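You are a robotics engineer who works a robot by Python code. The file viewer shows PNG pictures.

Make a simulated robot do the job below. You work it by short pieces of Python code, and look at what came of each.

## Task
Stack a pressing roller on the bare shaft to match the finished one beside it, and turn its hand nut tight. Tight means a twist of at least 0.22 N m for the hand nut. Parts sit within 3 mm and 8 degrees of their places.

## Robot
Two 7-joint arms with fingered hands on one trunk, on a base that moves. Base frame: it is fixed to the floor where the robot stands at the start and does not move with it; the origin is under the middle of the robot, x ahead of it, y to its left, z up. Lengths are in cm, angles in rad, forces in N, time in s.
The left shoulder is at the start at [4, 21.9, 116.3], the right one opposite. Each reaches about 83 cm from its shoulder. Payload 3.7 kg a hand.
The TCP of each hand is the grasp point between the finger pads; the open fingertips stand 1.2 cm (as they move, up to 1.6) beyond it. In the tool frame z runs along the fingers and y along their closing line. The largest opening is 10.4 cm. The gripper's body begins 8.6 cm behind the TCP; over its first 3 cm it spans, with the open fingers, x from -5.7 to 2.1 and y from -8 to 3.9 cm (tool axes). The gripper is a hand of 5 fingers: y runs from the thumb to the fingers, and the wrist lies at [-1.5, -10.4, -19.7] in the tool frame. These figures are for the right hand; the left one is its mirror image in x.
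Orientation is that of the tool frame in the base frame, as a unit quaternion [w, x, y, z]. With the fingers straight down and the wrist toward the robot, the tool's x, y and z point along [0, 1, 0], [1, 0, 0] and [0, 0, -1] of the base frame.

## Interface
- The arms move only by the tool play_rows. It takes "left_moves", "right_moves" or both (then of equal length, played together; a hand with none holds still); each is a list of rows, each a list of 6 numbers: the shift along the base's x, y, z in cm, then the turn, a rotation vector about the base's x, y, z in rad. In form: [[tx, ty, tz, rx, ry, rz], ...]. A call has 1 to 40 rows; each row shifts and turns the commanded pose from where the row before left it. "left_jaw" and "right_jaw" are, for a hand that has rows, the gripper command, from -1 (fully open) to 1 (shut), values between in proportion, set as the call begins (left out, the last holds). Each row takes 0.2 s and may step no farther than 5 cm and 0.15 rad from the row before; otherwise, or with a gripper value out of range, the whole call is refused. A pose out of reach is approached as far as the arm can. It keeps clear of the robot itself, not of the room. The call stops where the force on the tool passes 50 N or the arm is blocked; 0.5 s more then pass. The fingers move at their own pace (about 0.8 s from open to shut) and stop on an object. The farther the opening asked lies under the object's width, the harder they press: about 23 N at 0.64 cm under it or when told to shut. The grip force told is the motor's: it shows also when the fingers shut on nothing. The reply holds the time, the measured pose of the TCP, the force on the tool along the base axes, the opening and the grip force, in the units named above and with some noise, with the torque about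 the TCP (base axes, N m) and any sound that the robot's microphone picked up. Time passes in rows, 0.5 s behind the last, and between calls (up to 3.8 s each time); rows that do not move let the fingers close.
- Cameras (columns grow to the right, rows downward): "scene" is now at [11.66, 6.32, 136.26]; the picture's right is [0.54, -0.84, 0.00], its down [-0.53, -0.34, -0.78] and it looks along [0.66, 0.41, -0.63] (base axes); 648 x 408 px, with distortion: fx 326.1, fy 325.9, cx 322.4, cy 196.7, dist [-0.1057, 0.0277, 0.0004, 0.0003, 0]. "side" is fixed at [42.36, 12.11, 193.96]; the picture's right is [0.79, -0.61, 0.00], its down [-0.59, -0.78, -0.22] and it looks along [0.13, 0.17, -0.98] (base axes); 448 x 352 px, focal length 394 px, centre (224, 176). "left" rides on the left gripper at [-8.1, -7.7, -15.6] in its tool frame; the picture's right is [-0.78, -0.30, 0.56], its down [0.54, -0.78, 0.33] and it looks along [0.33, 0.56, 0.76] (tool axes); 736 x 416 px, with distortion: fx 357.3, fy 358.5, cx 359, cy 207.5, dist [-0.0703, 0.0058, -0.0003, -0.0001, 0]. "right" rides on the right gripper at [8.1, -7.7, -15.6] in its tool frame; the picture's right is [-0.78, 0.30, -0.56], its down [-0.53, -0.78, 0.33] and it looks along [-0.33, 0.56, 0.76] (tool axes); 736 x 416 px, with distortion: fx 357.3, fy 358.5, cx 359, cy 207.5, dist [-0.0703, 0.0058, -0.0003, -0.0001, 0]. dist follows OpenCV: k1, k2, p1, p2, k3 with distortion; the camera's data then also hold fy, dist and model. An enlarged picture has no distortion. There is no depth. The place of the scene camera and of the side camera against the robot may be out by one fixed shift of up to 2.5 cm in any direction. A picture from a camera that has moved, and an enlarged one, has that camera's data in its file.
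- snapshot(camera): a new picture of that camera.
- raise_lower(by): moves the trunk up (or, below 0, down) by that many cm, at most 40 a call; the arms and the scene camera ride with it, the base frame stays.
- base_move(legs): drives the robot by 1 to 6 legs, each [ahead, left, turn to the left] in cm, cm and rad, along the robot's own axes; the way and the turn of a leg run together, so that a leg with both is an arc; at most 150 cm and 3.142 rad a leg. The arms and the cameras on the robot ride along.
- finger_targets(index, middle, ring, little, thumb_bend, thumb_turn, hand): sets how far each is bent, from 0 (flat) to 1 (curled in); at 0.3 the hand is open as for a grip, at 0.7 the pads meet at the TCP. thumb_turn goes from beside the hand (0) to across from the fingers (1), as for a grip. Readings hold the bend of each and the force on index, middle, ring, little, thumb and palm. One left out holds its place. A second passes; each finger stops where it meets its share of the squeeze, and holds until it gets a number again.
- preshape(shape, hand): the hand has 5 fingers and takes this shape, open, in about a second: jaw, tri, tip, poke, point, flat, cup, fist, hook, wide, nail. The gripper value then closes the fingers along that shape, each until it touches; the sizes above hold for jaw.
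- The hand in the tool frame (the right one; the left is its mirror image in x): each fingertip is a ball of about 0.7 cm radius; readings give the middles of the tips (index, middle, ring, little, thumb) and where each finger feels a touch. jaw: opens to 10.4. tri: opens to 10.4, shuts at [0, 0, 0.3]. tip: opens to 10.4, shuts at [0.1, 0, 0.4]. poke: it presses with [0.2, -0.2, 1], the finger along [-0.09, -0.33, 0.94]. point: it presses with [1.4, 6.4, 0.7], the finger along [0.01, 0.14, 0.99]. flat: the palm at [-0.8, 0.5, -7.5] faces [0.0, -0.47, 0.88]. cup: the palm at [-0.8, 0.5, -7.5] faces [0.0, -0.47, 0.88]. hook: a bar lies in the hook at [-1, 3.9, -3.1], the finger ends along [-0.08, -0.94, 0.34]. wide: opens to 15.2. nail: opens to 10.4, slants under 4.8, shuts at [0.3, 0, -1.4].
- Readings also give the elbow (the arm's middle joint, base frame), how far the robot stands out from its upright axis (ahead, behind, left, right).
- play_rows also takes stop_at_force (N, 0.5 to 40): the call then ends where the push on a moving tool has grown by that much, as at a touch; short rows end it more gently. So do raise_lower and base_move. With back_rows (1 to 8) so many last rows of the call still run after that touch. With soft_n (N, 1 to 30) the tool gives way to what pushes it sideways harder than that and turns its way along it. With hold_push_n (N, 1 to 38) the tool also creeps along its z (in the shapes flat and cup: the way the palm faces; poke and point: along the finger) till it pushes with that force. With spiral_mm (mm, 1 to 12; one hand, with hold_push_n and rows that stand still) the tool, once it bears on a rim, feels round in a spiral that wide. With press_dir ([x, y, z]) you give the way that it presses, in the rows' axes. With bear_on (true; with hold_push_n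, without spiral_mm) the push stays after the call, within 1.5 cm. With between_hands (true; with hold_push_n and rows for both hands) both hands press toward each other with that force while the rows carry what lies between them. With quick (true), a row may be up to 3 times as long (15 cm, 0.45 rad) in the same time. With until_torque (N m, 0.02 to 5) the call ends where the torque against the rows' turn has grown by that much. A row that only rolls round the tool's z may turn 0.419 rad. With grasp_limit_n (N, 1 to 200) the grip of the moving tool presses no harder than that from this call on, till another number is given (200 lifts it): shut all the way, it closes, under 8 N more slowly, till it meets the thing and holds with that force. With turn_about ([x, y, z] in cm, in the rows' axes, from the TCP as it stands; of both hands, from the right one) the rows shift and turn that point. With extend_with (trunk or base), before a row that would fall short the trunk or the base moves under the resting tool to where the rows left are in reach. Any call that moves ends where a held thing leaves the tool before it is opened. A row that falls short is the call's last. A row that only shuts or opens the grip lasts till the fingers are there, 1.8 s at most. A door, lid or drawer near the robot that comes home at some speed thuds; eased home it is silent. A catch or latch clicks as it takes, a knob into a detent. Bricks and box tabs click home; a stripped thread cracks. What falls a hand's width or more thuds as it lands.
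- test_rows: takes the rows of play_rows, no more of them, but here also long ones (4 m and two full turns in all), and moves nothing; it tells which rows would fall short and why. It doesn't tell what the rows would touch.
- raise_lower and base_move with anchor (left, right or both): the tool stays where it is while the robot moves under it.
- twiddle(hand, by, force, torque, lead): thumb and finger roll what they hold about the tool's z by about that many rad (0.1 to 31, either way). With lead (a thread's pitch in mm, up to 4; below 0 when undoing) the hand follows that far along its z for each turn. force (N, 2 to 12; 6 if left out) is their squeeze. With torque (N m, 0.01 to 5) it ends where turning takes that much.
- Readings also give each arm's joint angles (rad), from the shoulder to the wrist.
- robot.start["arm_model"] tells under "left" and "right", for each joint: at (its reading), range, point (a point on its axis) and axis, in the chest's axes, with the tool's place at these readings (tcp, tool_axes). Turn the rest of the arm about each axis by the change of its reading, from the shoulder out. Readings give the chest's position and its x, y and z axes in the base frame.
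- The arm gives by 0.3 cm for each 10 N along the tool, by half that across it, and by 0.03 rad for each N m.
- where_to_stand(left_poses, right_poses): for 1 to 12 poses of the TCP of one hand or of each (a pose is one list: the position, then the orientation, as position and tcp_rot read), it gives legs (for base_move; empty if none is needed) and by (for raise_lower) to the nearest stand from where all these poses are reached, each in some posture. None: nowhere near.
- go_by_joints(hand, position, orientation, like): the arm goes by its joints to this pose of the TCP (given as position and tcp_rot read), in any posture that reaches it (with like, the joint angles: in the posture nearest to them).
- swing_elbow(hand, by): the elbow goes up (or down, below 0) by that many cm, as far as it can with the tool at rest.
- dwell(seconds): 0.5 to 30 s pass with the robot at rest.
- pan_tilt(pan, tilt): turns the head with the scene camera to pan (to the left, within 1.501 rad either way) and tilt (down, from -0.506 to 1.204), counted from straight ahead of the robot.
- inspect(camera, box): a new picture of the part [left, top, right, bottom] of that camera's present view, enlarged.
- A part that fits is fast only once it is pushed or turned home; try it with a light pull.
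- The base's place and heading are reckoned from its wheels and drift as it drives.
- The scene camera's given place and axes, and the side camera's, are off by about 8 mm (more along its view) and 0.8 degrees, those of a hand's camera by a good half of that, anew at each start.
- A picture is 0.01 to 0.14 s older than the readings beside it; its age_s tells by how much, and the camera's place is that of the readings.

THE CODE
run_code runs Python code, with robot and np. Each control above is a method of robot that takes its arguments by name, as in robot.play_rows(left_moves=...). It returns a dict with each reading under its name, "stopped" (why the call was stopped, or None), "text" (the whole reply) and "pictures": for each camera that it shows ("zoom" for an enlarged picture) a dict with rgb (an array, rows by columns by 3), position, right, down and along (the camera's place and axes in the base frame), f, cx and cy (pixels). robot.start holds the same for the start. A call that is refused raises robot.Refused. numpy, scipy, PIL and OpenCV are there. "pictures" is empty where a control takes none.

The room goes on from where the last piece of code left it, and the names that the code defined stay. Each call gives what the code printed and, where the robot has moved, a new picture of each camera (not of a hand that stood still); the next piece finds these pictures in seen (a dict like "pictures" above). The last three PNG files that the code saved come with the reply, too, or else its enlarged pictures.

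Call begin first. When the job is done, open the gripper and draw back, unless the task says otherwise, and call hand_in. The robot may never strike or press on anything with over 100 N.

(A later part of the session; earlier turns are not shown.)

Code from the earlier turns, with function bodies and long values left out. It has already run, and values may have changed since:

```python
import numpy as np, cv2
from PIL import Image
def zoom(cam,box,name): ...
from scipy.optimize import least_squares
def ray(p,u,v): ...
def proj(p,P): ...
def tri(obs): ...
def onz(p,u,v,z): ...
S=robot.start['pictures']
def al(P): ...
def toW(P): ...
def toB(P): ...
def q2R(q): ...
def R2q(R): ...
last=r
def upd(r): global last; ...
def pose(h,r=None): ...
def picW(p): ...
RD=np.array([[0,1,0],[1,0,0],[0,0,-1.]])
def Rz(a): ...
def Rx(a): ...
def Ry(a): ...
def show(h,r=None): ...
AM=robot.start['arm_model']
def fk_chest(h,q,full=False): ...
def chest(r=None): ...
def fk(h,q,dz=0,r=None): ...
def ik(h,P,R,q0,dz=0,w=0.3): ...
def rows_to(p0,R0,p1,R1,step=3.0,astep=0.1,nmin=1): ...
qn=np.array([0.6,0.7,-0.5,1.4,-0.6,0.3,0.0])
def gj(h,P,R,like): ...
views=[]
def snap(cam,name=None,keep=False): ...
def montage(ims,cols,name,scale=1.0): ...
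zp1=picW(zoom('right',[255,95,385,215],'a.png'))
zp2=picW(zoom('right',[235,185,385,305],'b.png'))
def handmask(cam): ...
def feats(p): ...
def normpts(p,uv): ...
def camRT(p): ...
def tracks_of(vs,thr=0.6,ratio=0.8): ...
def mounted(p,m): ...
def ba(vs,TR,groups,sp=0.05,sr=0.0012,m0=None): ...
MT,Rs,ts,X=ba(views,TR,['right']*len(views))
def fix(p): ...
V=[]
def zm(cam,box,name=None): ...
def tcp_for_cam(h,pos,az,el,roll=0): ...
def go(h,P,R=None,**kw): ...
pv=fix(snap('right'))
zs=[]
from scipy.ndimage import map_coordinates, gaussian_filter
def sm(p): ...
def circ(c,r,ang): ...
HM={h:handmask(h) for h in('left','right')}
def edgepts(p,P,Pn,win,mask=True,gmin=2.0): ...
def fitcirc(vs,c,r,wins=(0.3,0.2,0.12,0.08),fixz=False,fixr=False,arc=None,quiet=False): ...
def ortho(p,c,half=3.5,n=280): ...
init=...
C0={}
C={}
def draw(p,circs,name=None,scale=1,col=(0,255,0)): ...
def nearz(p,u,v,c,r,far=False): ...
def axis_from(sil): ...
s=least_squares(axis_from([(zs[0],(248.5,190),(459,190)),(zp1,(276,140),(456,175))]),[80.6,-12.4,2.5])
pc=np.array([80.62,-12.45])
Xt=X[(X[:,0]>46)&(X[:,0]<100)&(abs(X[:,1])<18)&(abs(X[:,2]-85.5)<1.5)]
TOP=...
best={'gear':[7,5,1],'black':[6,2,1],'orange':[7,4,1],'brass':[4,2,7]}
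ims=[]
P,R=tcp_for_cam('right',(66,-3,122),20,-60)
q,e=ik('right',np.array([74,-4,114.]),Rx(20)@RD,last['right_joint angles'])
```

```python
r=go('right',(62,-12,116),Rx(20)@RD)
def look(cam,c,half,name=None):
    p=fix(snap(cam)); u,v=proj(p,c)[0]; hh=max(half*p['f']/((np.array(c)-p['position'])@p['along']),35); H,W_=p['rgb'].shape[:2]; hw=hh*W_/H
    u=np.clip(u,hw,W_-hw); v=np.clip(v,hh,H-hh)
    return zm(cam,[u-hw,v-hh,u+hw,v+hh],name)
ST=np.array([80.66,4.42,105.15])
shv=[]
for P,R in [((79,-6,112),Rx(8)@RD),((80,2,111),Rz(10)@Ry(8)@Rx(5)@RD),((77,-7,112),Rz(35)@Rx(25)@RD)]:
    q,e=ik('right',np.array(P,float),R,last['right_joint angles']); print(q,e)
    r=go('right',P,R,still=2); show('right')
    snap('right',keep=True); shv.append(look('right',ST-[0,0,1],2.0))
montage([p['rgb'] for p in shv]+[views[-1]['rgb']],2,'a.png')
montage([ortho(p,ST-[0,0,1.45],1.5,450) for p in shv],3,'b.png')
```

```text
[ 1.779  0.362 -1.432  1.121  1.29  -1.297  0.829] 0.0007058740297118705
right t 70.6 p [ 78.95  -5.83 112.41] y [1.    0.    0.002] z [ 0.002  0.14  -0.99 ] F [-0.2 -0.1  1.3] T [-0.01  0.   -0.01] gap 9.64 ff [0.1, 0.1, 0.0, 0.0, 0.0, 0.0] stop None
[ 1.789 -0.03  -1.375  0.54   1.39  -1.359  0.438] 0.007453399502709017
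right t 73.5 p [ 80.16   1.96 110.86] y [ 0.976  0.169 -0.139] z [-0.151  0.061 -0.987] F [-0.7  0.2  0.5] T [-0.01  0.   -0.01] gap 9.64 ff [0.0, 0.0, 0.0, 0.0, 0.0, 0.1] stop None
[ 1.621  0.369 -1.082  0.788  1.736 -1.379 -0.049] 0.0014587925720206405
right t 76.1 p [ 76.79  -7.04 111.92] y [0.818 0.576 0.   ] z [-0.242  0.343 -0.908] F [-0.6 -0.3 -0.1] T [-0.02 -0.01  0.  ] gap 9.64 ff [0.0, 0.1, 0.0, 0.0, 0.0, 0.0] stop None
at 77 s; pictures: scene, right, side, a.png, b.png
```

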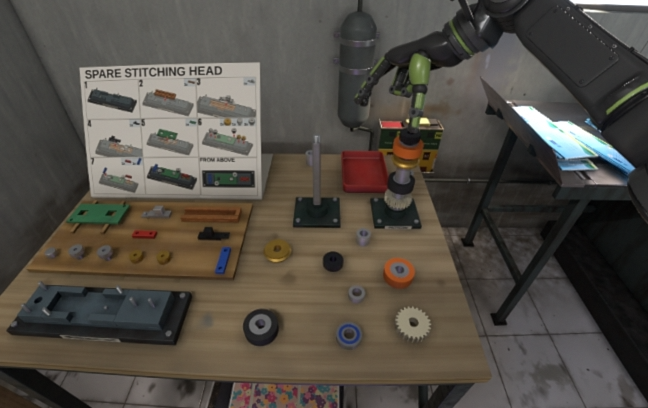

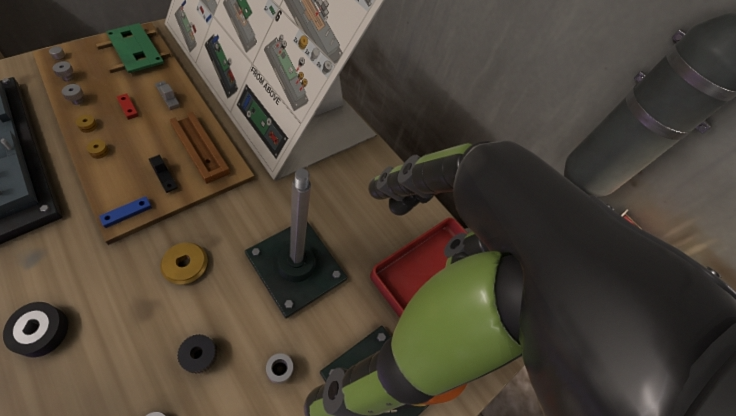

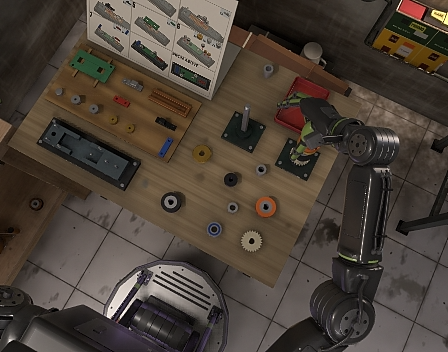

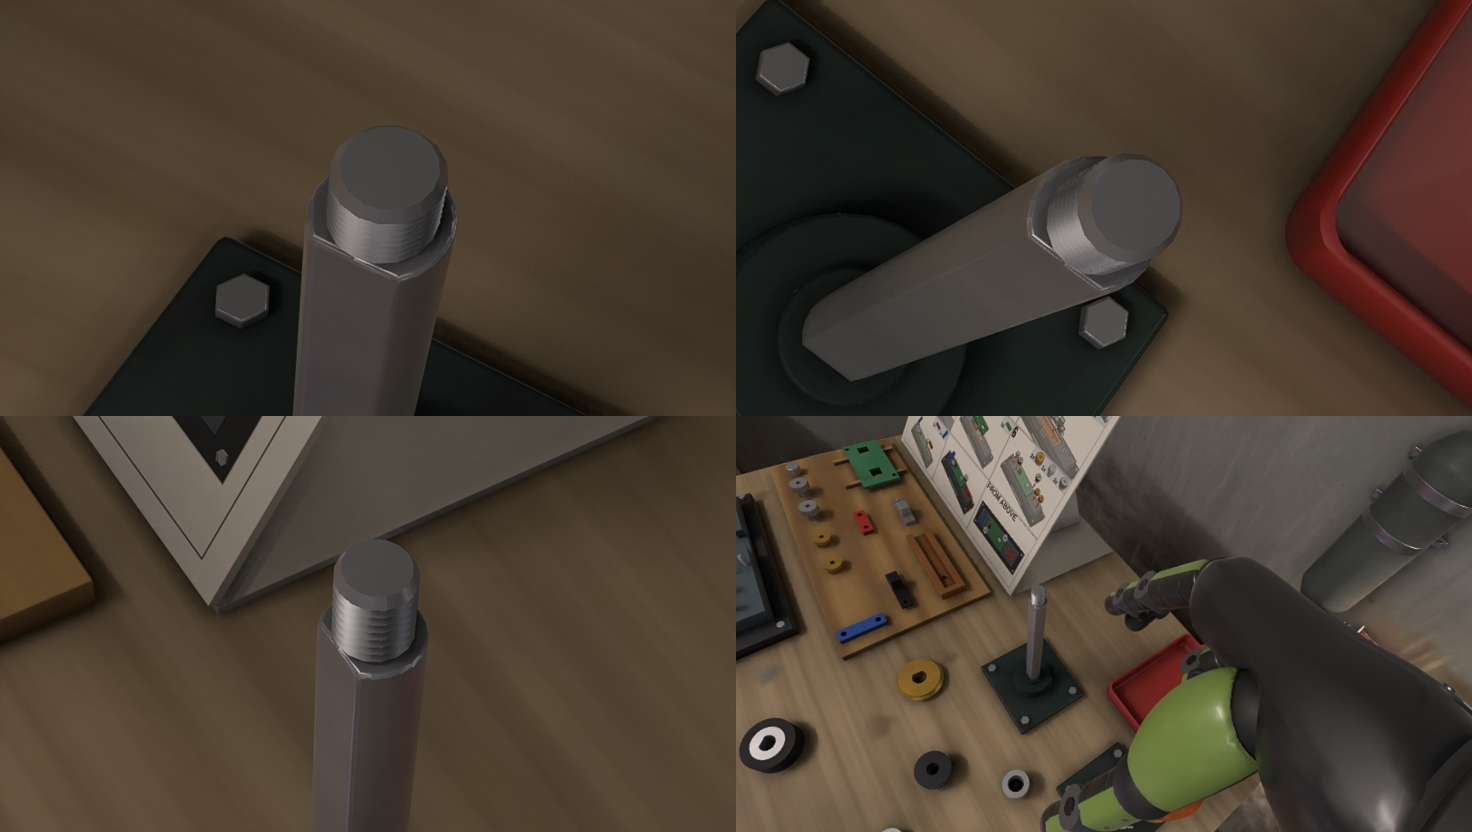

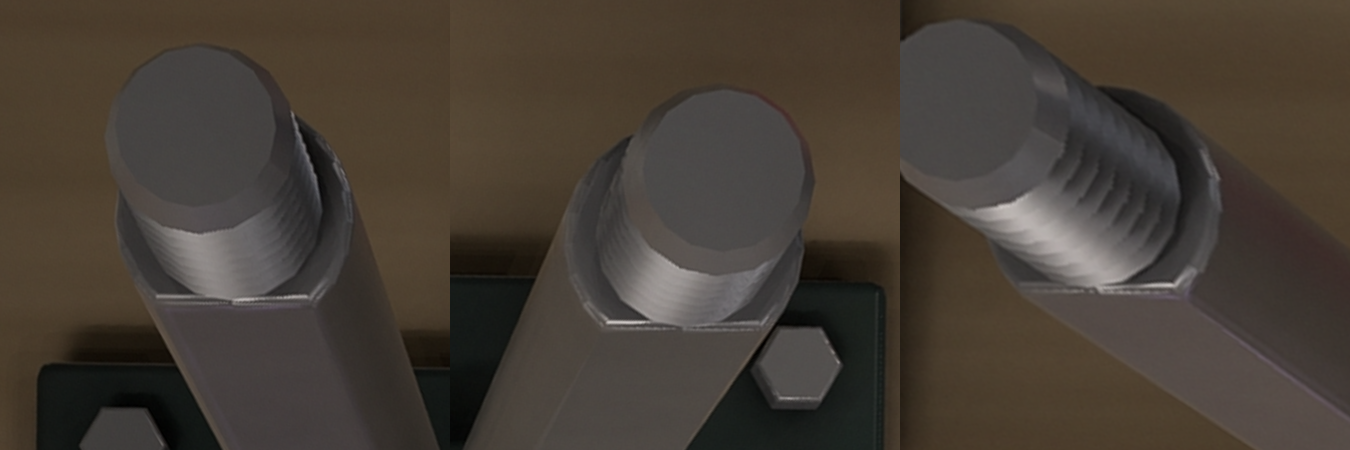

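```python
r=go('right',(60,-16,116),Rx(20)@RD)
def Rh(h,psi,t): return Rz(psi)@Rx(t if h=='right' else -t)@RD
def margin(h,q):
    rg=np.array(AM[h]['range']); return np.minimum(q-rg[:,0],rg[:,1]-q).min()
ql=np.array([1.2,0.5,1.2,1.6,-1.2,-1.1,-0.8])
print(AM['left']['axis'])
rng=np.random.default_rng(0)
def iks(h,P,R,dz=0,n=12):
    out=[]; rg=np.array(AM[h]['range'])
    for i in range(n):
        q,e=ik(h,np.array(P,float),R,rg.mean(1)+rng.uniform(-.6,.6,7)*(rg[:,1]-rg[:,0])/2,dz,w=1.0)
        if not any(np.abs(q-o[0]).max()<0.3 for o in out): out.append((q,e))
    return sorted(out,key=lambda o:(round(o[1],1),-margin(h,o[0])))
for q,e in iks('left',(80.65,4.4,106),Rh('left',10,28)): print(q.round(2),round(e,2),fk('left',q)[2][3].round(0))
```

```text
[[0.0, -1.0, -0.0019], [0.9222, -0.0007, 0.3868], [0.1749, -0.8911, -0.4187], [0.6568, 0.4224, -0.6246], [-0.7538, 0.3875, -0.5306], [-0.3083, -0.9218, -0.2352], [-0.6024, -0.0022, 0.7982]]
[ 1.71  0.35 -1.59  1.19 -1.86  0.95 -1.84] 0.01 [ 48.  34. 120.]
[ 1.54  0.33 -1.29  1.19  1.08 -1.11  1.23] 0.0 [ 48.  33. 116.]
[-1.13  2.55  1.12  1.58  1.36 -0.63  1.55] 8.14 [ 43.  41. 127.]
at 81 s; pictures: scene, right, side
```

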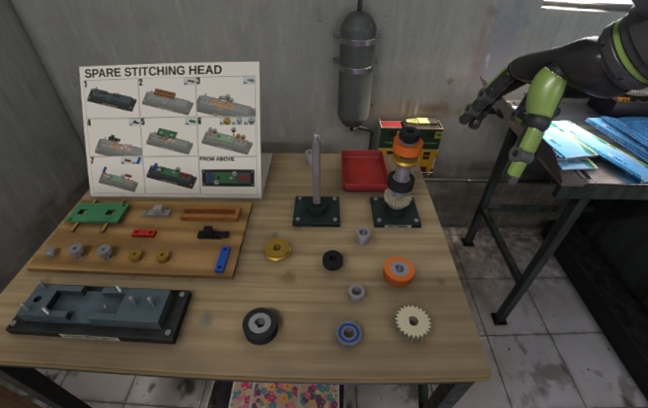

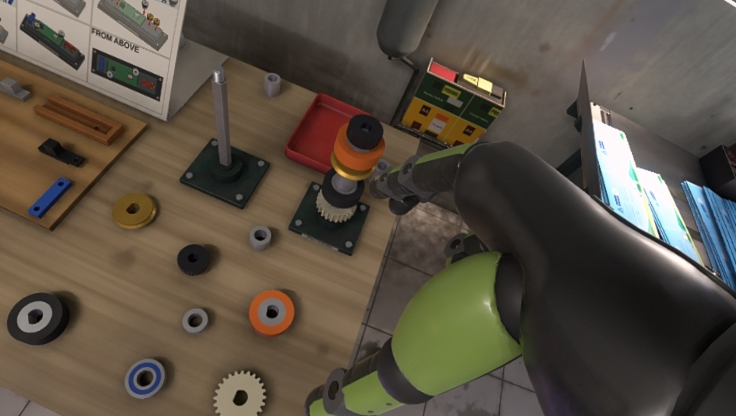

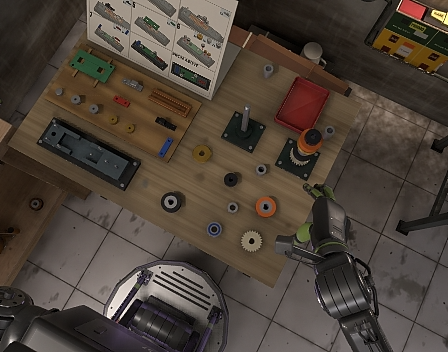

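```python
ql=np.array([1.54,0.33,-1.29,1.19,1.08,-1.11,1.23])
for fwd in (0,5):
    print('base fwd',fwd)
    for n,P,psi,t in [('shaft top',(80.65,4.4,108),10,28),('shaft top',(80.65,4.4,108),25,28),('shaft low',(80.65,4.4,89.3),10,28),('shaft v',(80.65,4.4,108),20,0),('shaft v',(80.65,4.4,108),-60,0),('gear',(54,-11,86.7),-79,28),('gear',(54,-11,86.7),-60,28),('gear',(54,-11,86.7),-60,0),('bearing',(52.3,-.8,86.6),0,28),('black',(53.5,13,86.8),-35,28),('orange',(63.9,-10.4,86.8),-60,0),('brass',(69.4,12,86.6),-76,0),('s2',(72.5,-4.8,87),0,28),('s2',(72.5,-4.8,87),-30,0)]:
        q,e=ik('left',np.array(P,float)-[fwd,0,0],Rh('left',psi,t),ql); print(n,psi,t,q.round(2),round(e,2),(fk('left',q)[2][3]+[fwd,0,0]).round(0))
    for psi,t,pit in [(0,45,0),(0,30,0),(20,30,0),(-10,50,0),(0,35,15)]:
        for dz in (0,-10):
            q,e=ik('right',np.array([89.7-fwd,-17,88.5]),Rz(psi)@Ry(-pit)@Rx(t)@RD,qn,dz); print('sp4',psi,t,pit,dz,q.round(2),round(e,2),(fk('right',q,dz)[2][[3,5]]+[fwd,0,0]).round(0).tolist())
print(last['trunk travel left (down, up)'])
sc=picW(robot.snapshot(camera='scene')['pictures']['scene'])
for n,o in {'board BR':[(1,187,67),(2,302,93),(4,84,130),(8,122,186)],'board TR':[(8,192,3),(0,None,None)]}.items():
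    o=[x for x in o if x[1] is not None]
    if len(o)>1: print(n,tri([(V[i],u,v) for i,u,v in o]))
print('board TR',tri([(V[8],192,3),(V[3],468,17),(sc,260,64)]))
```

```text
base fwd 0
shaft top 10 28 [ 1.59  0.32 -1.3   1.17  1.12 -1.12  1.22] 0.0 [ 48.  33. 117.]
shaft top 25 28 [ 1.64  0.29 -1.39  1.23  0.98 -1.24  1.59] 0.0 [ 48.  32. 119.]
shaft low 10 28 [ 1.16  0.29 -1.17  1.15  0.77 -0.92  1.21] 0.0 [ 46.  32. 105.]
shaft v 20 0 [ 1.77 -0.05 -1.54  0.72  1.11 -1.45  1.11] 0.0 [ 48.  21. 123.]
shaft v -60 0 [ 1.71 -0.09 -1.01  0.21  1.5  -1.34 -0.77] 0.14 [ 48.  20. 122.]
gear -79 28 [ 1.11  0.1  -1.27  1.22  1.71 -1.15 -0.29] 0.0 [ 46.  26. 103.]
gear -60 28 [ 1.05  0.22 -1.28  1.49  1.42 -0.97  0.2 ] 0.0 [ 45.  30. 101.]
gear -60 0 [ 1.18  0.17 -1.46  1.73  0.88 -1.09  0.54] 0.0 [ 47.  28. 104.]
bearing 0 28 [ 0.75  0.49 -1.23  2.2   0.31 -1.37  1.61] 0.0 [38. 38. 96.]
black -35 28 [ 0.72  0.95 -0.97  2.01  1.35 -0.89  0.38] 0.0 [ 31.  49. 102.]
orange -60 0 [ 1.22  0.1  -1.39  1.34  1.09 -0.98  0.17] 0.0 [ 47.  26. 106.]
brass -76 0 [ 1.13  0.51 -1.12  1.25  1.57 -1.16 -0.76] 0.0 [ 44.  38. 105.]
s2 0 28 [ 1.09  0.23 -1.25  1.36  0.66 -0.96  1.31] 0.0 [ 45.  30. 102.]
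s2 -30 0 [ 1.26  0.11 -1.38  1.18  0.87 -1.04  0.61] 0.0 [ 48.  26. 107.]
sp4 0 45 0 0 [ 1.27  0.21 -0.31  0.14  1.3  -0.89 -0.29] 3.15 [[48.0, -25.0, 109.0], [76.0, -31.0, 102.0]]
sp4 0 45 0 -10 [ 1.43  0.22 -0.35  0.14  1.24 -1.01 -0.15] 1.85 [[48.0, -26.0, 104.0], [77.0, -31.0, 101.0]]
sp4 0 30 0 0 [ 1.33  0.17 -0.54  0.14  1.2  -0.84 -0.19] 2.05 [[48.0, -24.0, 110.0], [77.0, -28.0, 105.0]]
sp4 0 30 0 -10 [ 1.49  0.17 -0.53  0.14  1.11 -0.99 -0.08] 1.17 [[49.0, -24.0, 105.0], [78.0, -28.0, 105.0]]
sp4 20 30 0 0 [ 1.34  0.2  -0.55  0.13  1.35 -1.02 -0.53] 5.89 [[48.0, -24.0, 111.0], [77.0, -29.0, 105.0]]
sp4 20 30 0 -10 [ 1.49  0.21 -0.6   0.13  1.34 -1.14 -0.42] 5.06 [[49.0, -25.0, 105.0], [78.0, -30.0, 105.0]]
sp4 -10 50 0 0 [ 1.24  0.19 -0.15  0.14  1.21 -0.79 -0.2 ] 1.2 [[47.0, -25.0, 108.0], [75.0, -31.0, 100.0]]
sp4 -10 50 0 -10 [ 1.31  0.27 -0.46  0.37  1.31 -0.91  0.12] 0.02 [[48.0, -27.0, 100.0], [77.0, -31.0, 100.0]]
sp4 0 35 15 0 [ 1.21  0.19 -0.21  0.21  1.26 -0.73 -0.55] 0.11 [[47.0, -25.0, 107.0], [76.0, -29.0, 101.0]]
sp4 0 35 15 -10 [ 1.23  0.34 -0.59  0.6   1.32 -0.83 -0.07] 0.0 [[46.0, -29.0, 98.0], [76.0, -30.0, 101.0]]
base fwd 5
shaft top 10 28 [ 1.61  0.44 -1.35  1.45  1.1  -1.17  1.4 ] 0.0 [ 52.  36. 118.]
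shaft top 25 28 [ 1.68  0.39 -1.45  1.49  0.99 -1.31  1.76] 0.0 [ 52.  35. 120.]
shaft low 10 28 [ 1.09  0.39 -1.16  1.44  0.66 -1.03  1.35] 0.0 [ 49.  35. 103.]
shaft v 20 0 [ 1.86  0.1  -1.68  1.1   1.24 -1.49  1.35] 0.0 [ 53.  26. 125.]
shaft v -60 0 [ 1.64  0.23 -1.23  0.92  1.64 -1.28 -0.37] 0.0 [ 54.  30. 119.]
gear -79 28 [ 1.07  0.17 -1.31  1.47  1.62 -1.09 -0.12] 0.0 [ 50.  28. 102.]
gear -60 28 [ 1.01  0.27 -1.32  1.7   1.29 -0.96  0.38] 0.0 [ 49.  31. 100.]
gear -60 0 [ 1.17  0.17 -1.52  1.89  0.79 -1.16  0.71] 0.0 [ 52.  28. 104.]
bearing 0 28 [ 0.62  0.47 -1.22  2.34  0.18 -1.5   1.61] 0.0 [40. 37. 93.]
black -35 28 [ 0.63  1.05 -0.96  2.2   1.25 -0.84  0.49] 0.0 [ 34.  51. 103.]
orange -60 0 [ 1.2   0.16 -1.42  1.56  0.98 -1.04  0.36] 0.0 [ 52.  28. 105.]
brass -76 0 [ 1.08  0.63 -1.15  1.52  1.53 -1.11 -0.61] 0.0 [ 46.  42. 105.]
s2 0 28 [ 1.02  0.29 -1.24  1.59  0.56 -1.08  1.43] 0.0 [ 49.  32. 101.]
s2 -30 0 [ 1.24  0.19 -1.42  1.44  0.79 -1.13  0.79] 0.0 [ 52.  29. 106.]
sp4 0 45 0 0 [ 1.1   0.32 -0.44  0.49  1.37 -0.97 -0.1 ] 0.01 [[50.0, -28.0, 104.0], [79.0, -32.0, 101.0]]
sp4 0 45 0 -10 [ 1.2   0.43 -0.62  0.72  1.43 -1.05  0.19] 0.0 [[50.0, -32.0, 97.0], [79.0, -32.0, 101.0]]
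sp4 0 30 0 0 [ 1.14  0.4  -0.79  0.7   1.28 -0.91  0.16] 0.0 [[50.0, -30.0, 105.0], [79.0, -28.0, 105.0]]
sp4 0 30 0 -10 [ 1.31  0.47 -0.91  0.82  1.34 -1.03  0.32] 0.0 [[51.0, -32.0, 100.0], [79.0, -28.0, 105.0]]
sp4 20 30 0 0 [ 1.32  0.21 -0.42  0.14  1.24 -1.11 -0.55] 1.92 [[53.0, -25.0, 110.0], [81.0, -30.0, 105.0]]
sp4 20 30 0 -10 [ 1.49  0.22 -0.51  0.14  1.26 -1.24 -0.43] 1.08 [[54.0, -25.0, 105.0], [82.0, -31.0, 105.0]]
sp4 -10 50 0 0 [ 0.94  0.4  -0.49  0.79  1.34 -0.81  0.24] 0.0 [[47.0, -31.0, 100.0], [77.0, -31.0, 100.0]]
sp4 -10 50 0 -10 [ 1.08  0.51 -0.63  0.97  1.33 -0.9   0.51] 0.0 [[48.0, -34.0, 94.0], [77.0, -31.0, 100.0]]
sp4 0 35 15 0 [ 0.91  0.44 -0.56  0.92  1.29 -0.71 -0.  ] 0.0 [[46.0, -32.0, 100.0], [76.0, -30.0, 101.0]]
sp4 0 35 15 -10 [ 1.07  0.54 -0.67  1.07  1.26 -0.82  0.26] 0.0 [[47.0, -35.0, 94.0], [76.0, -30.0, 101.0]]
[-40.0, 7.1]
board BR (array([85.435, 17.562, 85.854]), [0.36, 0.24, 0.05, 0.31])
board TR (array([ 99.48 ,  16.588, 112.693]), [0.15, 0.14, 0.23])
at 83 s; pictures: none, as the robot has not moved
```

```python
r=go('right',(52,-24,118),Rx(20)@RD)
r=upd(robot.base_move(legs=[[4.8,0,0]])); print(r['stopped'],r['robot x, y, heading'],toW([*r['robot x, y, heading'][:2],0]))
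r=upd(robot.preshape(shape='tip',hand='left'))
P=np.array([54,22,122.]); R=Rh('left',0,15); q,e=ik('left',P,R,ql); print(q,e)
r=gj('left',P,R,q); show('left'); show('right'); print(r['left_joint angles'],toW(r['left_elbow']))
```

```text
None [15.37, 10.7, 0.448] [18.494  2.949  0.   ]
[ 2.21   1.122 -1.317  2.151  1.797 -1.589  1.213] 0.002186188731986979
left t 94.6 p [ 54.06  22.09 121.74] y [ 1.    -0.    -0.004] z [-0.004 -0.258 -0.966] F [0.2 0.2 0.7] T [-0.01  0.   -0.02] gap 9.84 ff [0.0, 0.0, 0.1, 0.1, 0.0, 0.1] stop None
right t 94.6 p [ 56.65 -23.98 118.03] y [ 1.    -0.003 -0.005] z [-0.003  0.344 -0.939] F [0.4 0.1 0.2] T [-0.03  0.01  0.02] gap 9.64 ff [0.0, 0.0, 0.1, 0.0, 0.1, 0.0] stop None
[2.142, 1.105, -1.23, 2.154, 1.784, -1.628, 1.229] [ 35.414  52.047 125.26 ]
at 95 s; pictures: scene, right, left, side
```

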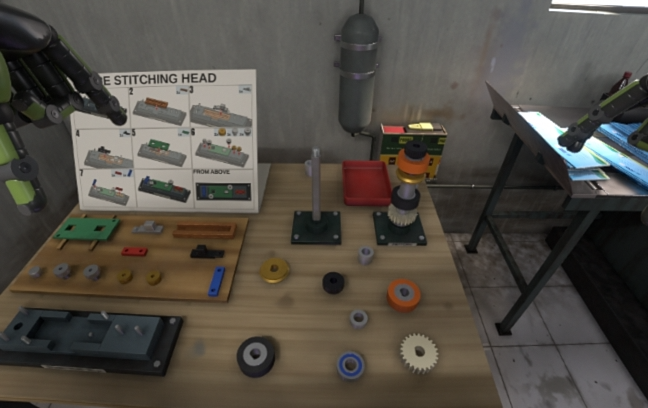

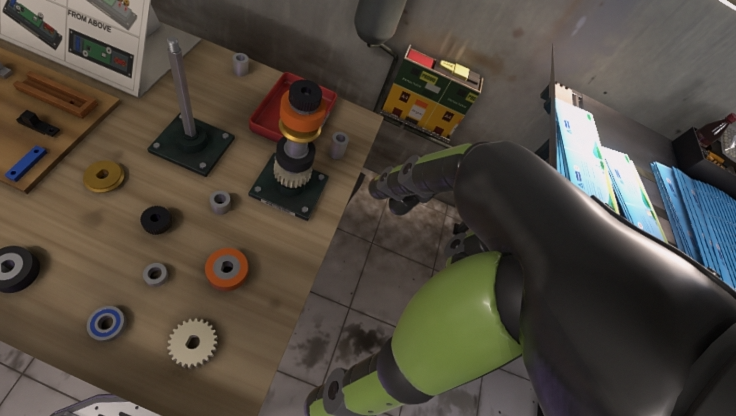

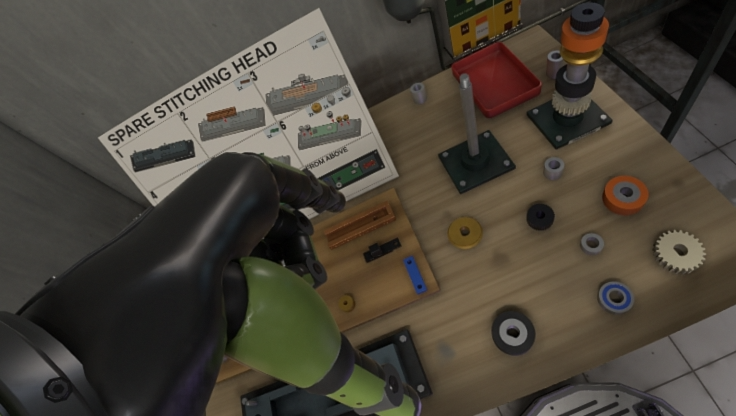

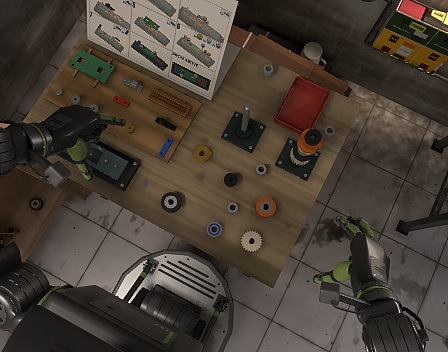

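```python
oldviews=views; views=[]
snap('right',keep=True); snap('left',keep=True)
planL=[((60,14,110),Rh('left',0,15)),((72,12,113),Rh('left',10,20)),((76,8,112),Rh('left',-25,5)),((64,4,112),Rh('left',-45,20)),((58,4,100),Rh('left',-60,25)),((57,6,98),Rh('left',-20,10)),((60,14,98),Rh('left',0,28)),((64,18,104),Ry(-20)@Rh('left',10,30))]
for P,R in planL:
    r=go('left',P,R,still=2); show('left')
    if r['stopped']: break
    snap('left',keep=True)
go('left',(58,26,114),Rh('left',0,20))
for P,R in [((60,-12,108),Rh('right',0,15)),((62,-14,112),Rh('right',35,15)),((78,-26,114),Rh('right',0,20)),((84,-27,110),Rh('right',10,35))]:
    r=go('right',P,R,still=2); show('right')
    if r['stopped']: break
    snap('right',keep=True)
zsp4=look('right',[89.7,-16.9,88],3.5,'c.png')
montage([v['rgb'] for v in views[2:10]],3,'a.png',0.7)
for v in views: feats(v)
TR=tracks_of(views,thr=0.9); print(len(TR),[sum(any(i==k for i,_ in t) for t in TR) for k in range(len(views))])
MT_old=MT
MT,Rs,ts,X=ba(views,TR,[v['cam'] for v in views])
```

```text
left t 98.9 p [ 60.05  13.98 110.37] y [1.    0.    0.002] z [ 0.002 -0.256 -0.967] F [0.8 1.  0.3] T [ 0.03  0.03 -0.02] gap 9.84 ff [0.0, 0.0, 0.1, 0.0, 0.0, 0.1] stop None
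left t 101.4 p [ 71.7   12.09 112.83] y [ 0.985  0.173 -0.   ] z [ 0.06  -0.34  -0.939] F [ 0.1 -0.5 -0.8] T [ 0.01 -0.   -0.03] gap 9.84 ff [0.0, 0.1, 0.0, 0.1, 0.0, 0.1] stop None
left t 103.6 p [ 76.19   7.81 112.1 ] y [ 0.907 -0.421  0.002] z [-0.034 -0.078 -0.996] F [-0.5 -0.1  0. ] T [0.01 0.   0.  ] gap 9.84 ff [0.0, 0.0, 0.0, 0.0, 0.0, 0.0] stop None
left t 105.5 p [ 64.24   4.04 111.98] y [ 0.704 -0.71  -0.002] z [-0.245 -0.241 -0.939] F [-0.5 -0.2  0. ] T [0.03 0.04 0.02] gap 9.84 ff [0.1, 0.1, 0.0, 0.0, 0.1, 0.1] stop None
left t 107.4 p [57.41  3.93 99.83] y [ 0.506 -0.862  0.006] z [-0.363 -0.22  -0.906] F [-0.   0.2  0.8] T [-0.04  0.02  0.04] gap 9.84 ff [0.0, 0.0, 0.0, 0.0, 0.0, 0.1] stop None
left t 110.4 p [57.4   5.93 98.12] y [ 0.939 -0.345  0.   ] z [-0.059 -0.162 -0.985] F [-0.3  0.4 -0.4] T [ 0.   -0.04 -0.02] gap 9.84 ff [0.1, 0.0, 0.1, 0.0, 0.1, 0.0] stop None
left t 112.2 p [59.94 13.86 98.01] y [ 1.    -0.006 -0.004] z [-0.006 -0.466 -0.885] F [0.7 0.3 0. ] T [0.   0.03 0.  ] gap 9.84 ff [0.0, 0.0, 0.1, 0.0, 0.1, 0.0] stop None
left t 113.9 p [ 63.75  18.18 103.85] y [0.926 0.176 0.334] z [ 0.377 -0.495 -0.783] F [-0.8 -0.4 -0.9] T [0.   0.   0.01] gap 9.84 ff [0.0, 0.1, 0.1, 0.0, 0.0, 0.0] stop None
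right t 118.9 p [ 60.   -11.92 107.91] y [1.    0.002 0.001] z [ 0.     0.26  -0.966] F [ 0.   0.8 -0.8] T [-0.    0.01 -0.04] gap 9.64 ff [0.1, 0.0, 0.0, 0.1, 0.0, 0.1] stop None
right t 121.3 p [ 62.09 -14.26 112.2 ] y [ 0.818  0.576 -0.001] z [-0.149  0.21  -0.966] F [ 0.8  0.2 -0.3] T [-0.04 -0.   -0.04] gap 9.64 ff [0.0, 0.1, 0.1, 0.1, 0.0, 0.1] stop None
right t 124.1 p [ 77.8  -25.7  113.92] y [ 1.    -0.001 -0.002] z [-0.001  0.343 -0.939] F [ 0.2 -0.2  0. ] T [-0.04  0.02  0.04] gap 9.64 ff [0.0, 0.0, 0.0, 0.1, 0.0, 0.1] stop None
right t 126.0 p [ 84.04 -27.1  110.01] y [0.985 0.174 0.001] z [-0.098  0.56  -0.823] F [ 1.4  0.3 -0.4] T [ 0.   -0.02  0.  ] gap 9.64 ff [0.0, 0.1, 0.0, 0.0, 0.0, 0.1] stop None
728 [226, 351, 390, 321, 155, 122, 80, 120, 152, 316, 212, 146, 117, 97]
good 536 rms 0.2767738136682244
left [-0.102 -0.524  0.106] [0.276 0.118 0.224] sd [0.048 0.066 0.09  0.001 0.001 0.001]
right [-0.146 -0.373  0.738] [-0.094 -0.116  0.217] sd [0.071 0.072 0.102 0.001 0.001 0.001]
[[ 0.03  0.04  0.06 -0.05  0.03 -0.03]
 [ 0.01  0.04 -0.01  0.05 -0.01  0.02]
 [ 0.04 -0.03 -0.05 -0.02  0.05 -0.02]
 [-0.08 -0.01 -0.01  0.01 -0.02 -0.02]
 [-0.03 -0.02  0.03 -0.01  0.03  0.02]
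 [ 0.02 -0.01  0.02 -0.05 -0.02  0.1 ]
 [-0.09 -0.03  0.01 -0.01  0.08  0.08]
 [ 0.04  0.06  0.01  0.07  0.   -0.02]
 [ 0.05  0.07  0.02  0.01 -0.05 -0.08]
 [-0.   -0.05 -0.01  0.01 -0.01 -0.05]
 [ 0.01  0.01 -0.04  0.02  0.04  0.03]
 [-0.02 -0.06 -0.05 -0.07  0.06 -0.05]
 [-0.03  0.04  0.02  0.08 -0.09  0.09]
 [ 0.06 -0.04  0.   -0.01 -0.05 -0.08]]
at 127 s; pictures: scene, right, left, side, c.png, a.png
```

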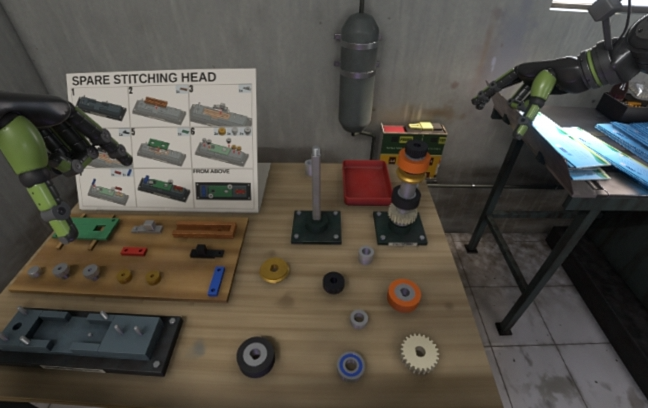

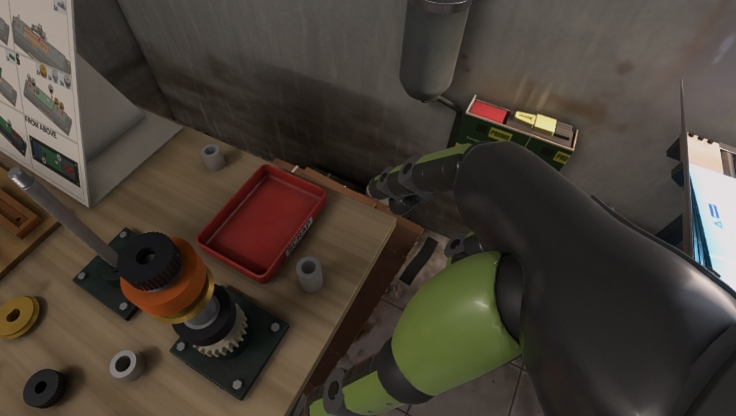

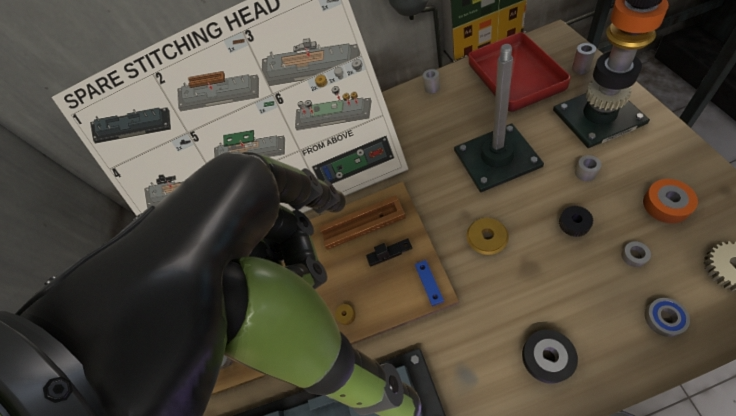

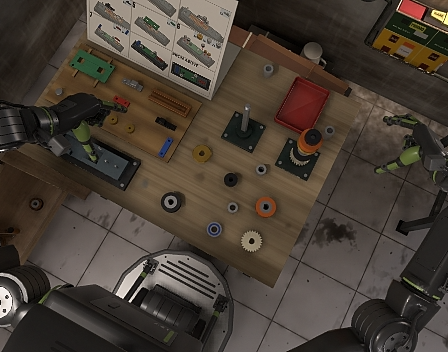

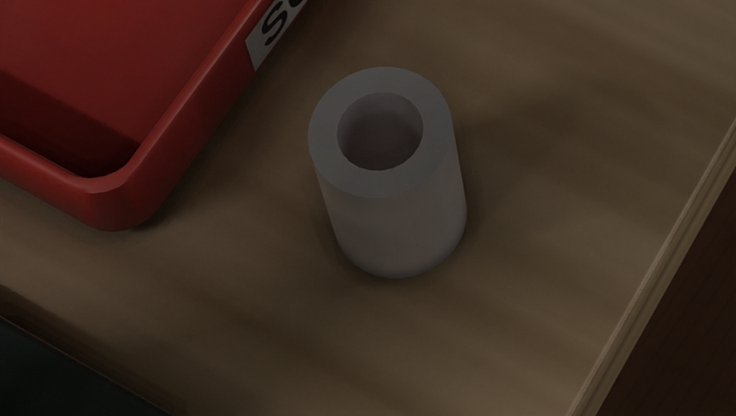

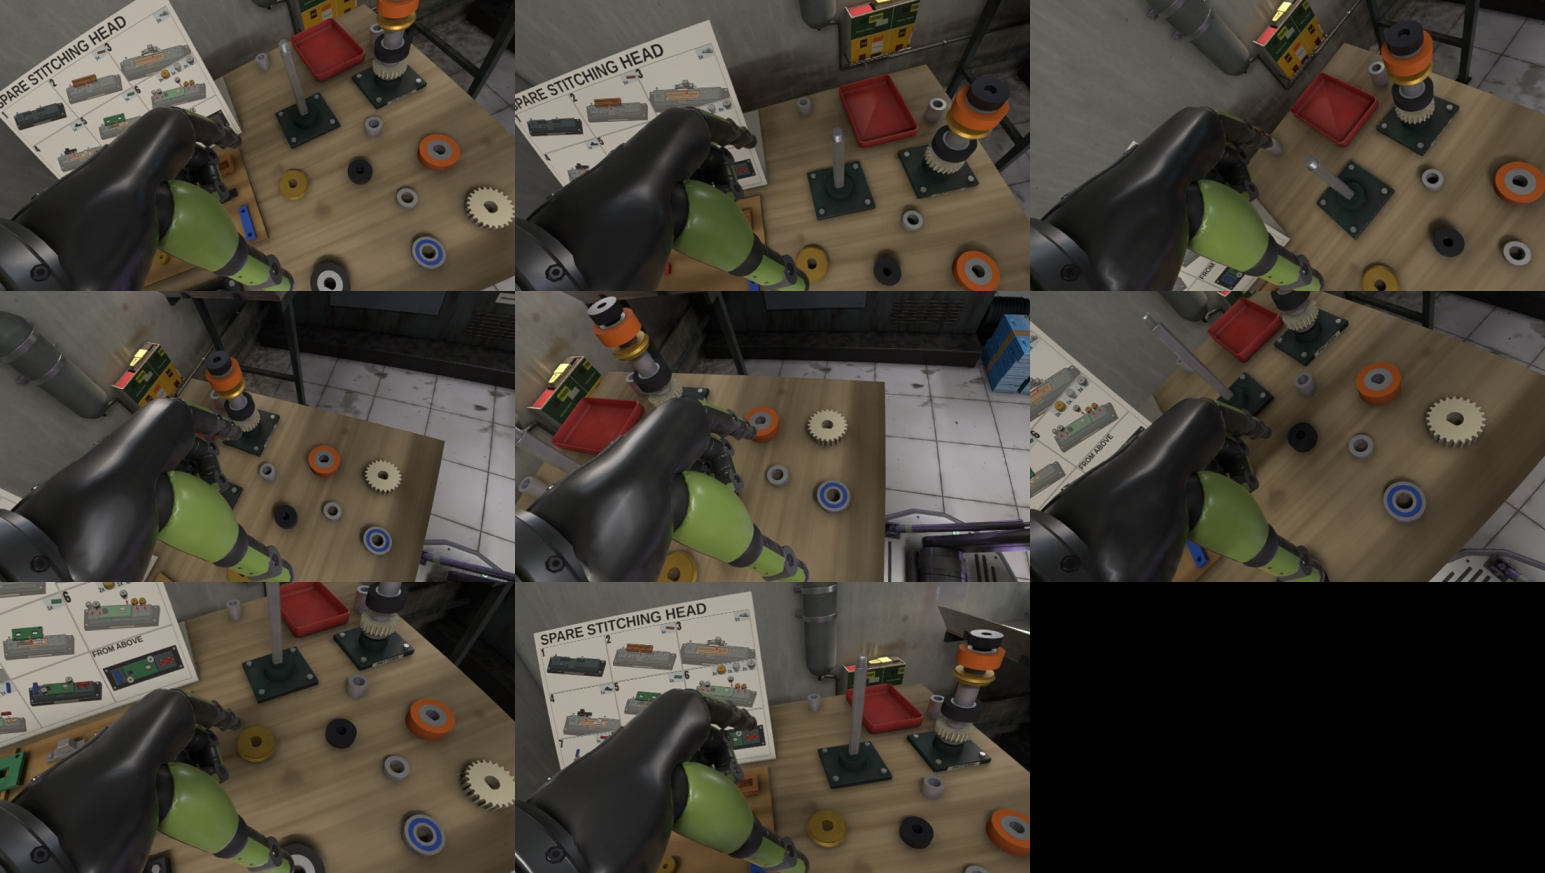

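```python
from scipy.ndimage import spline_filter
def sm(p):
    if 'sm3' not in p: p['sm3']=np.stack([spline_filter(gaussian_filter(np.sqrt(p['rgb'][...,c].astype(float))*16,0.6 if 'dist' in p else 1.0)) for c in range(3)],0)
    return p['sm3']
def edgepts(p,P,Pn,win,mask=True,gmin=1.5):
    uv=proj(p,P); t=proj(p,Pn)-uv; t/=np.linalg.norm(t,axis=1,keepdims=True); n=np.c_[t[:,1],-t[:,0]]
    s=np.arange(-win,win+0.01,0.125); q=uv[:,None,:]+n[:,None,:]*s[None,:,None]
    I=np.stack([np.mean([map_coordinates(c,[q[...,1]+o*t[:,None,1],q[...,0]+o*t[:,None,0]],order=3,prefilter=False,mode='nearest') for o in ((0,) if 'dist' in p else (-2,-1,0,1,2))],0) for c in sm(p)],-1)
    g=np.linalg.norm(np.gradient(I,0.125,axis=1),axis=-1)
    pk=np.zeros_like(g); m=(g[:,1:-1]>=g[:,:-2])&(g[:,1:-1]>=g[:,2:]); pk[:,1:-1]=g[:,1:-1]*m
    k=(pk*np.exp(-0.5*(s/win)**2)).argmax(1)
    H,W_=p['rgb'].shape[:2]; ok=(pk[np.arange(len(k)),k]>gmin)&(uv[:,0]>2)&(uv[:,0]<W_-3)&(uv[:,1]>2)&(uv[:,1]<H-3)&((P-p['position'])@p['along']>3)
    if mask and 'dist' in p and p['cam'] in HM: ok&=HM[p['cam']][np.clip(uv[:,1].astype(int),0,H-1),np.clip(uv[:,0].astype(int),0,W_-1)]>0
    return uv+n*s[k][:,None],n,ok
Vold=V; V=[]
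for v,R,t in zip(views,Rs,ts):
    q=dict(v); q['right'],q['down'],q['along'],q['position']=R[:,0],R[:,1],R[:,2],t; V.append(q)
TOP['sp4']=[89.7,-16.9,89.8]; TOP['sp3']=[100.37,6.45,88.7]
rad={'bearing':1.7,'orange':2.7,'black':2.7,'brass':2.45,'nut':1.85,'s1':1.4,'s2':1.4,'sp4':1.4,'sp3':1.4}
C={}
for k in TOP:
    print(k)
    if k in rad: C[k]=fitcirc(V,TOP[k],rad[k],wins=(0.45,0.3,0.2,0.15,0.12))
    if k!='nut':
        h=fitcirc(V,C[k][:3] if k in C else TOP[k],0.82,wins=(0.35,0.2,0.15,0.12))
        if k not in C: C[k]=np.r_[h[:3],2.8]
montage([draw(V[i],list(C.values()),scale=2) for i in (2,10)],1,'a.png')
```

```text
gear
  c [ 54.231 -11.321  87.382] r 0.799 n 483 med 0.029
bearing
  c [52.344 -0.888 87.14 ] r 1.814 n 427 med 0.04
  c [52.499 -1.059 87.188] r 0.804 n 534 med 0.028
orange
  c [ 64.074 -10.699  87.894] r 2.707 n 655 med 0.022
  c [ 64.078 -10.69   87.991] r 0.799 n 597 med 0.028
black
  c [53.631 12.687 87.877] r 2.691 n 233 med 0.021
  c [53.652 12.677 87.985] r 0.777 n 247 med 0.02
brass
  c [69.679 11.72  87.129] r 2.393 n 529 med 0.03
  c [69.688 11.703 87.155] r 0.797 n 554 med 0.019
nut
  c [66.509  1.085 87.913] r 1.861 n 709 med 0.027
s1
  c [59.967 -2.799 87.137] r 1.409 n 616 med 0.021
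  c [59.98  -2.801 87.169] r 0.803 n 602 med 0.023
s2
  c [72.752 -5.091 88.139] r 1.407 n 767 med 0.021
  c [72.763 -5.097 88.157] r 0.801 n 782 med 0.019
sp4
  c [ 89.591 -16.747  89.848] r 1.465 n 437 med 0.063
  c [ 89.344 -16.689  90.021] r 0.729 n 454 med 0.061
sp3
  c [100.714   6.496  88.505] r 1.4 n 428 med 0.078
  c [100.715   6.515  88.514] r 0.782 n 499 med 0.081
at 127 s; pictures: a.png
```

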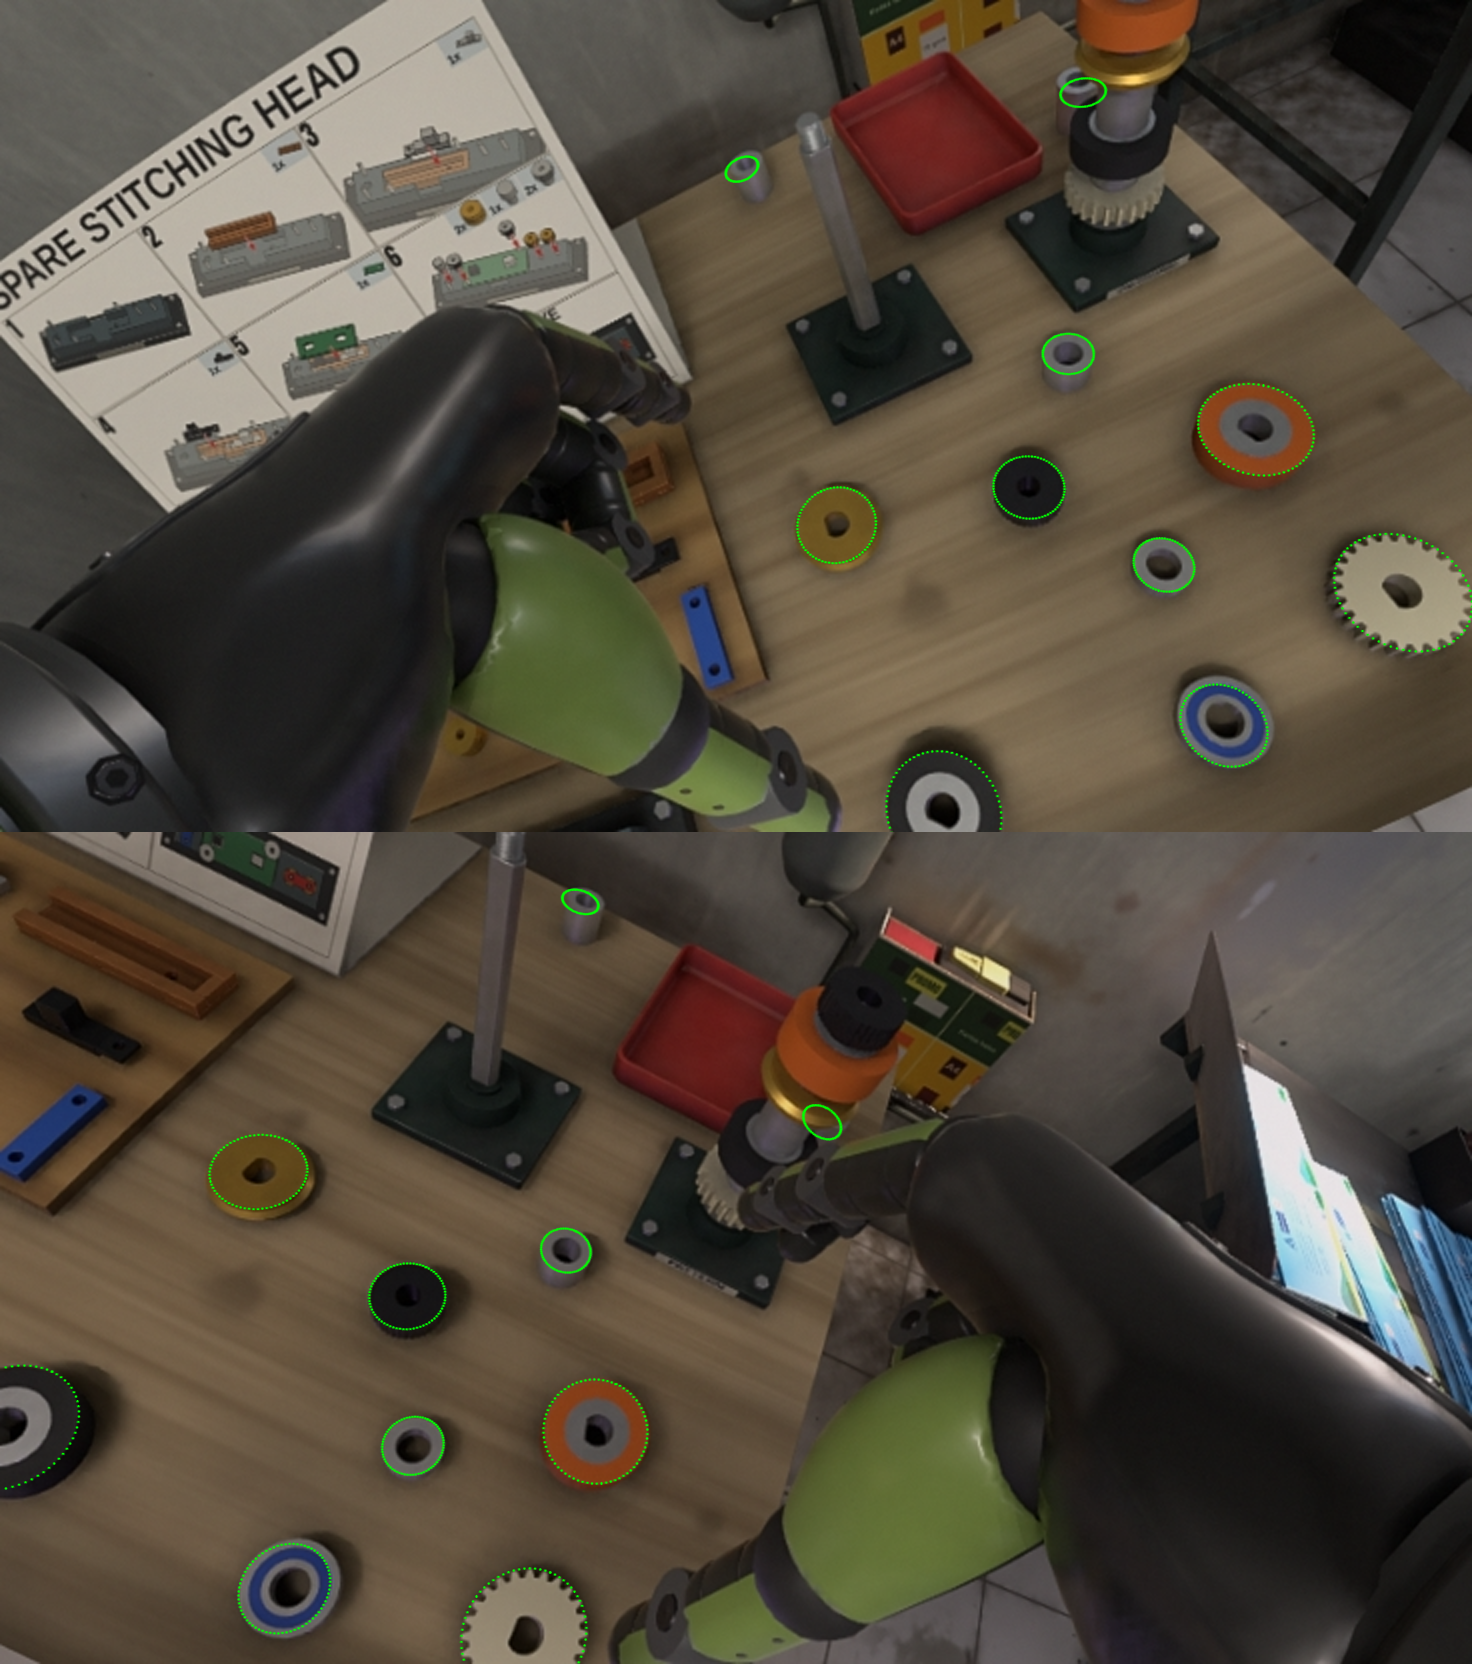

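```python
c,e=tri([(V[13],309,265),(V[0],340,137),(V[2],539,41),(V[3],604,148)]); print(c,e)
C['sp4']=fitcirc([V[0],V[13],V[12],V[3],V[9]],c,1.4,wins=(0.3,0.2,0.12)); 
zsp4=fix({**picW(robot.inspect(camera='right',box=[250,235,374,305])['pictures']['zoom']),'cam':'right'})
for k in ('right','down','along','position'): zsp4[k]=V[13][k]
x=fitcirc([zsp4],C['sp4'][:3],1.4,fixr=True,wins=(0.15,0.08,0.05))
xb=x.copy()
draw(zsp4,[x,np.r_[x[:2],85.9,1.4]],'a.png')
C['bearing']=fitcirc(V,[52.5,-1.06,87.15],2.0,wins=(0.15,0.12))
c,e=tri([(V[2],406,63),(V[3],461,188),(V[4],400,232),(V[9],497,109),(V[0],173,44)]); print('stud top',c,e)
c3,e=tri([(V[13],212,151),(V[0],240,57),(V[2],372,83),(V[3],412,146)]); print('sp3',c3,e)
C['sp3']=fitcirc([V[0],V[13],V[12],V[3],V[2]],c3,1.4,wins=(0.3,0.2,0.12))
# fingertip check
ims=[]
for h in ('left','right'):
    p=fix(snap(h)); P,R=pose(h); im=cv2.resize(p['rgb'],None,fx=2,fy=2,interpolation=cv2.INTER_CUBIC)
    for t in np.array(last[h+'_fingertips'])[[0,1,4]]:
        w=P+R@t; u,v=proj(p,w)[0]; cv2.circle(im,(int(u*2+.5),int(v*2+.5)),int(2*0.7*p['f']/((w-p['position'])@p['along'])),(255,0,0),1)
    ims.append(im[300:832,500:1000])
montage(ims,2,'b.png')
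```

```text
[ 90.901 -17.179  89.835] [0.17, 0.14, 0.21, 0.11]
  c [ 90.79  -17.183  89.924] r 1.409 n 292 med 0.024
  c [ 90.806 -17.22   89.819] r 1.4 n 57 med 0.002
  c [52.485 -1.058 87.12 ] r 2.012 n 538 med 0.027
stud top [ 80.728   4.086 105.018] [0.06, 0.19, 0.19, 0.06, 0.13]
sp3 [100.72    6.11   88.625] [0.12, 0.24, 0.11, 0.13]
  c [100.412   6.007  89.022] r 1.402 n 290 med 0.028
at 130 s; pictures: a.png, b.png
```

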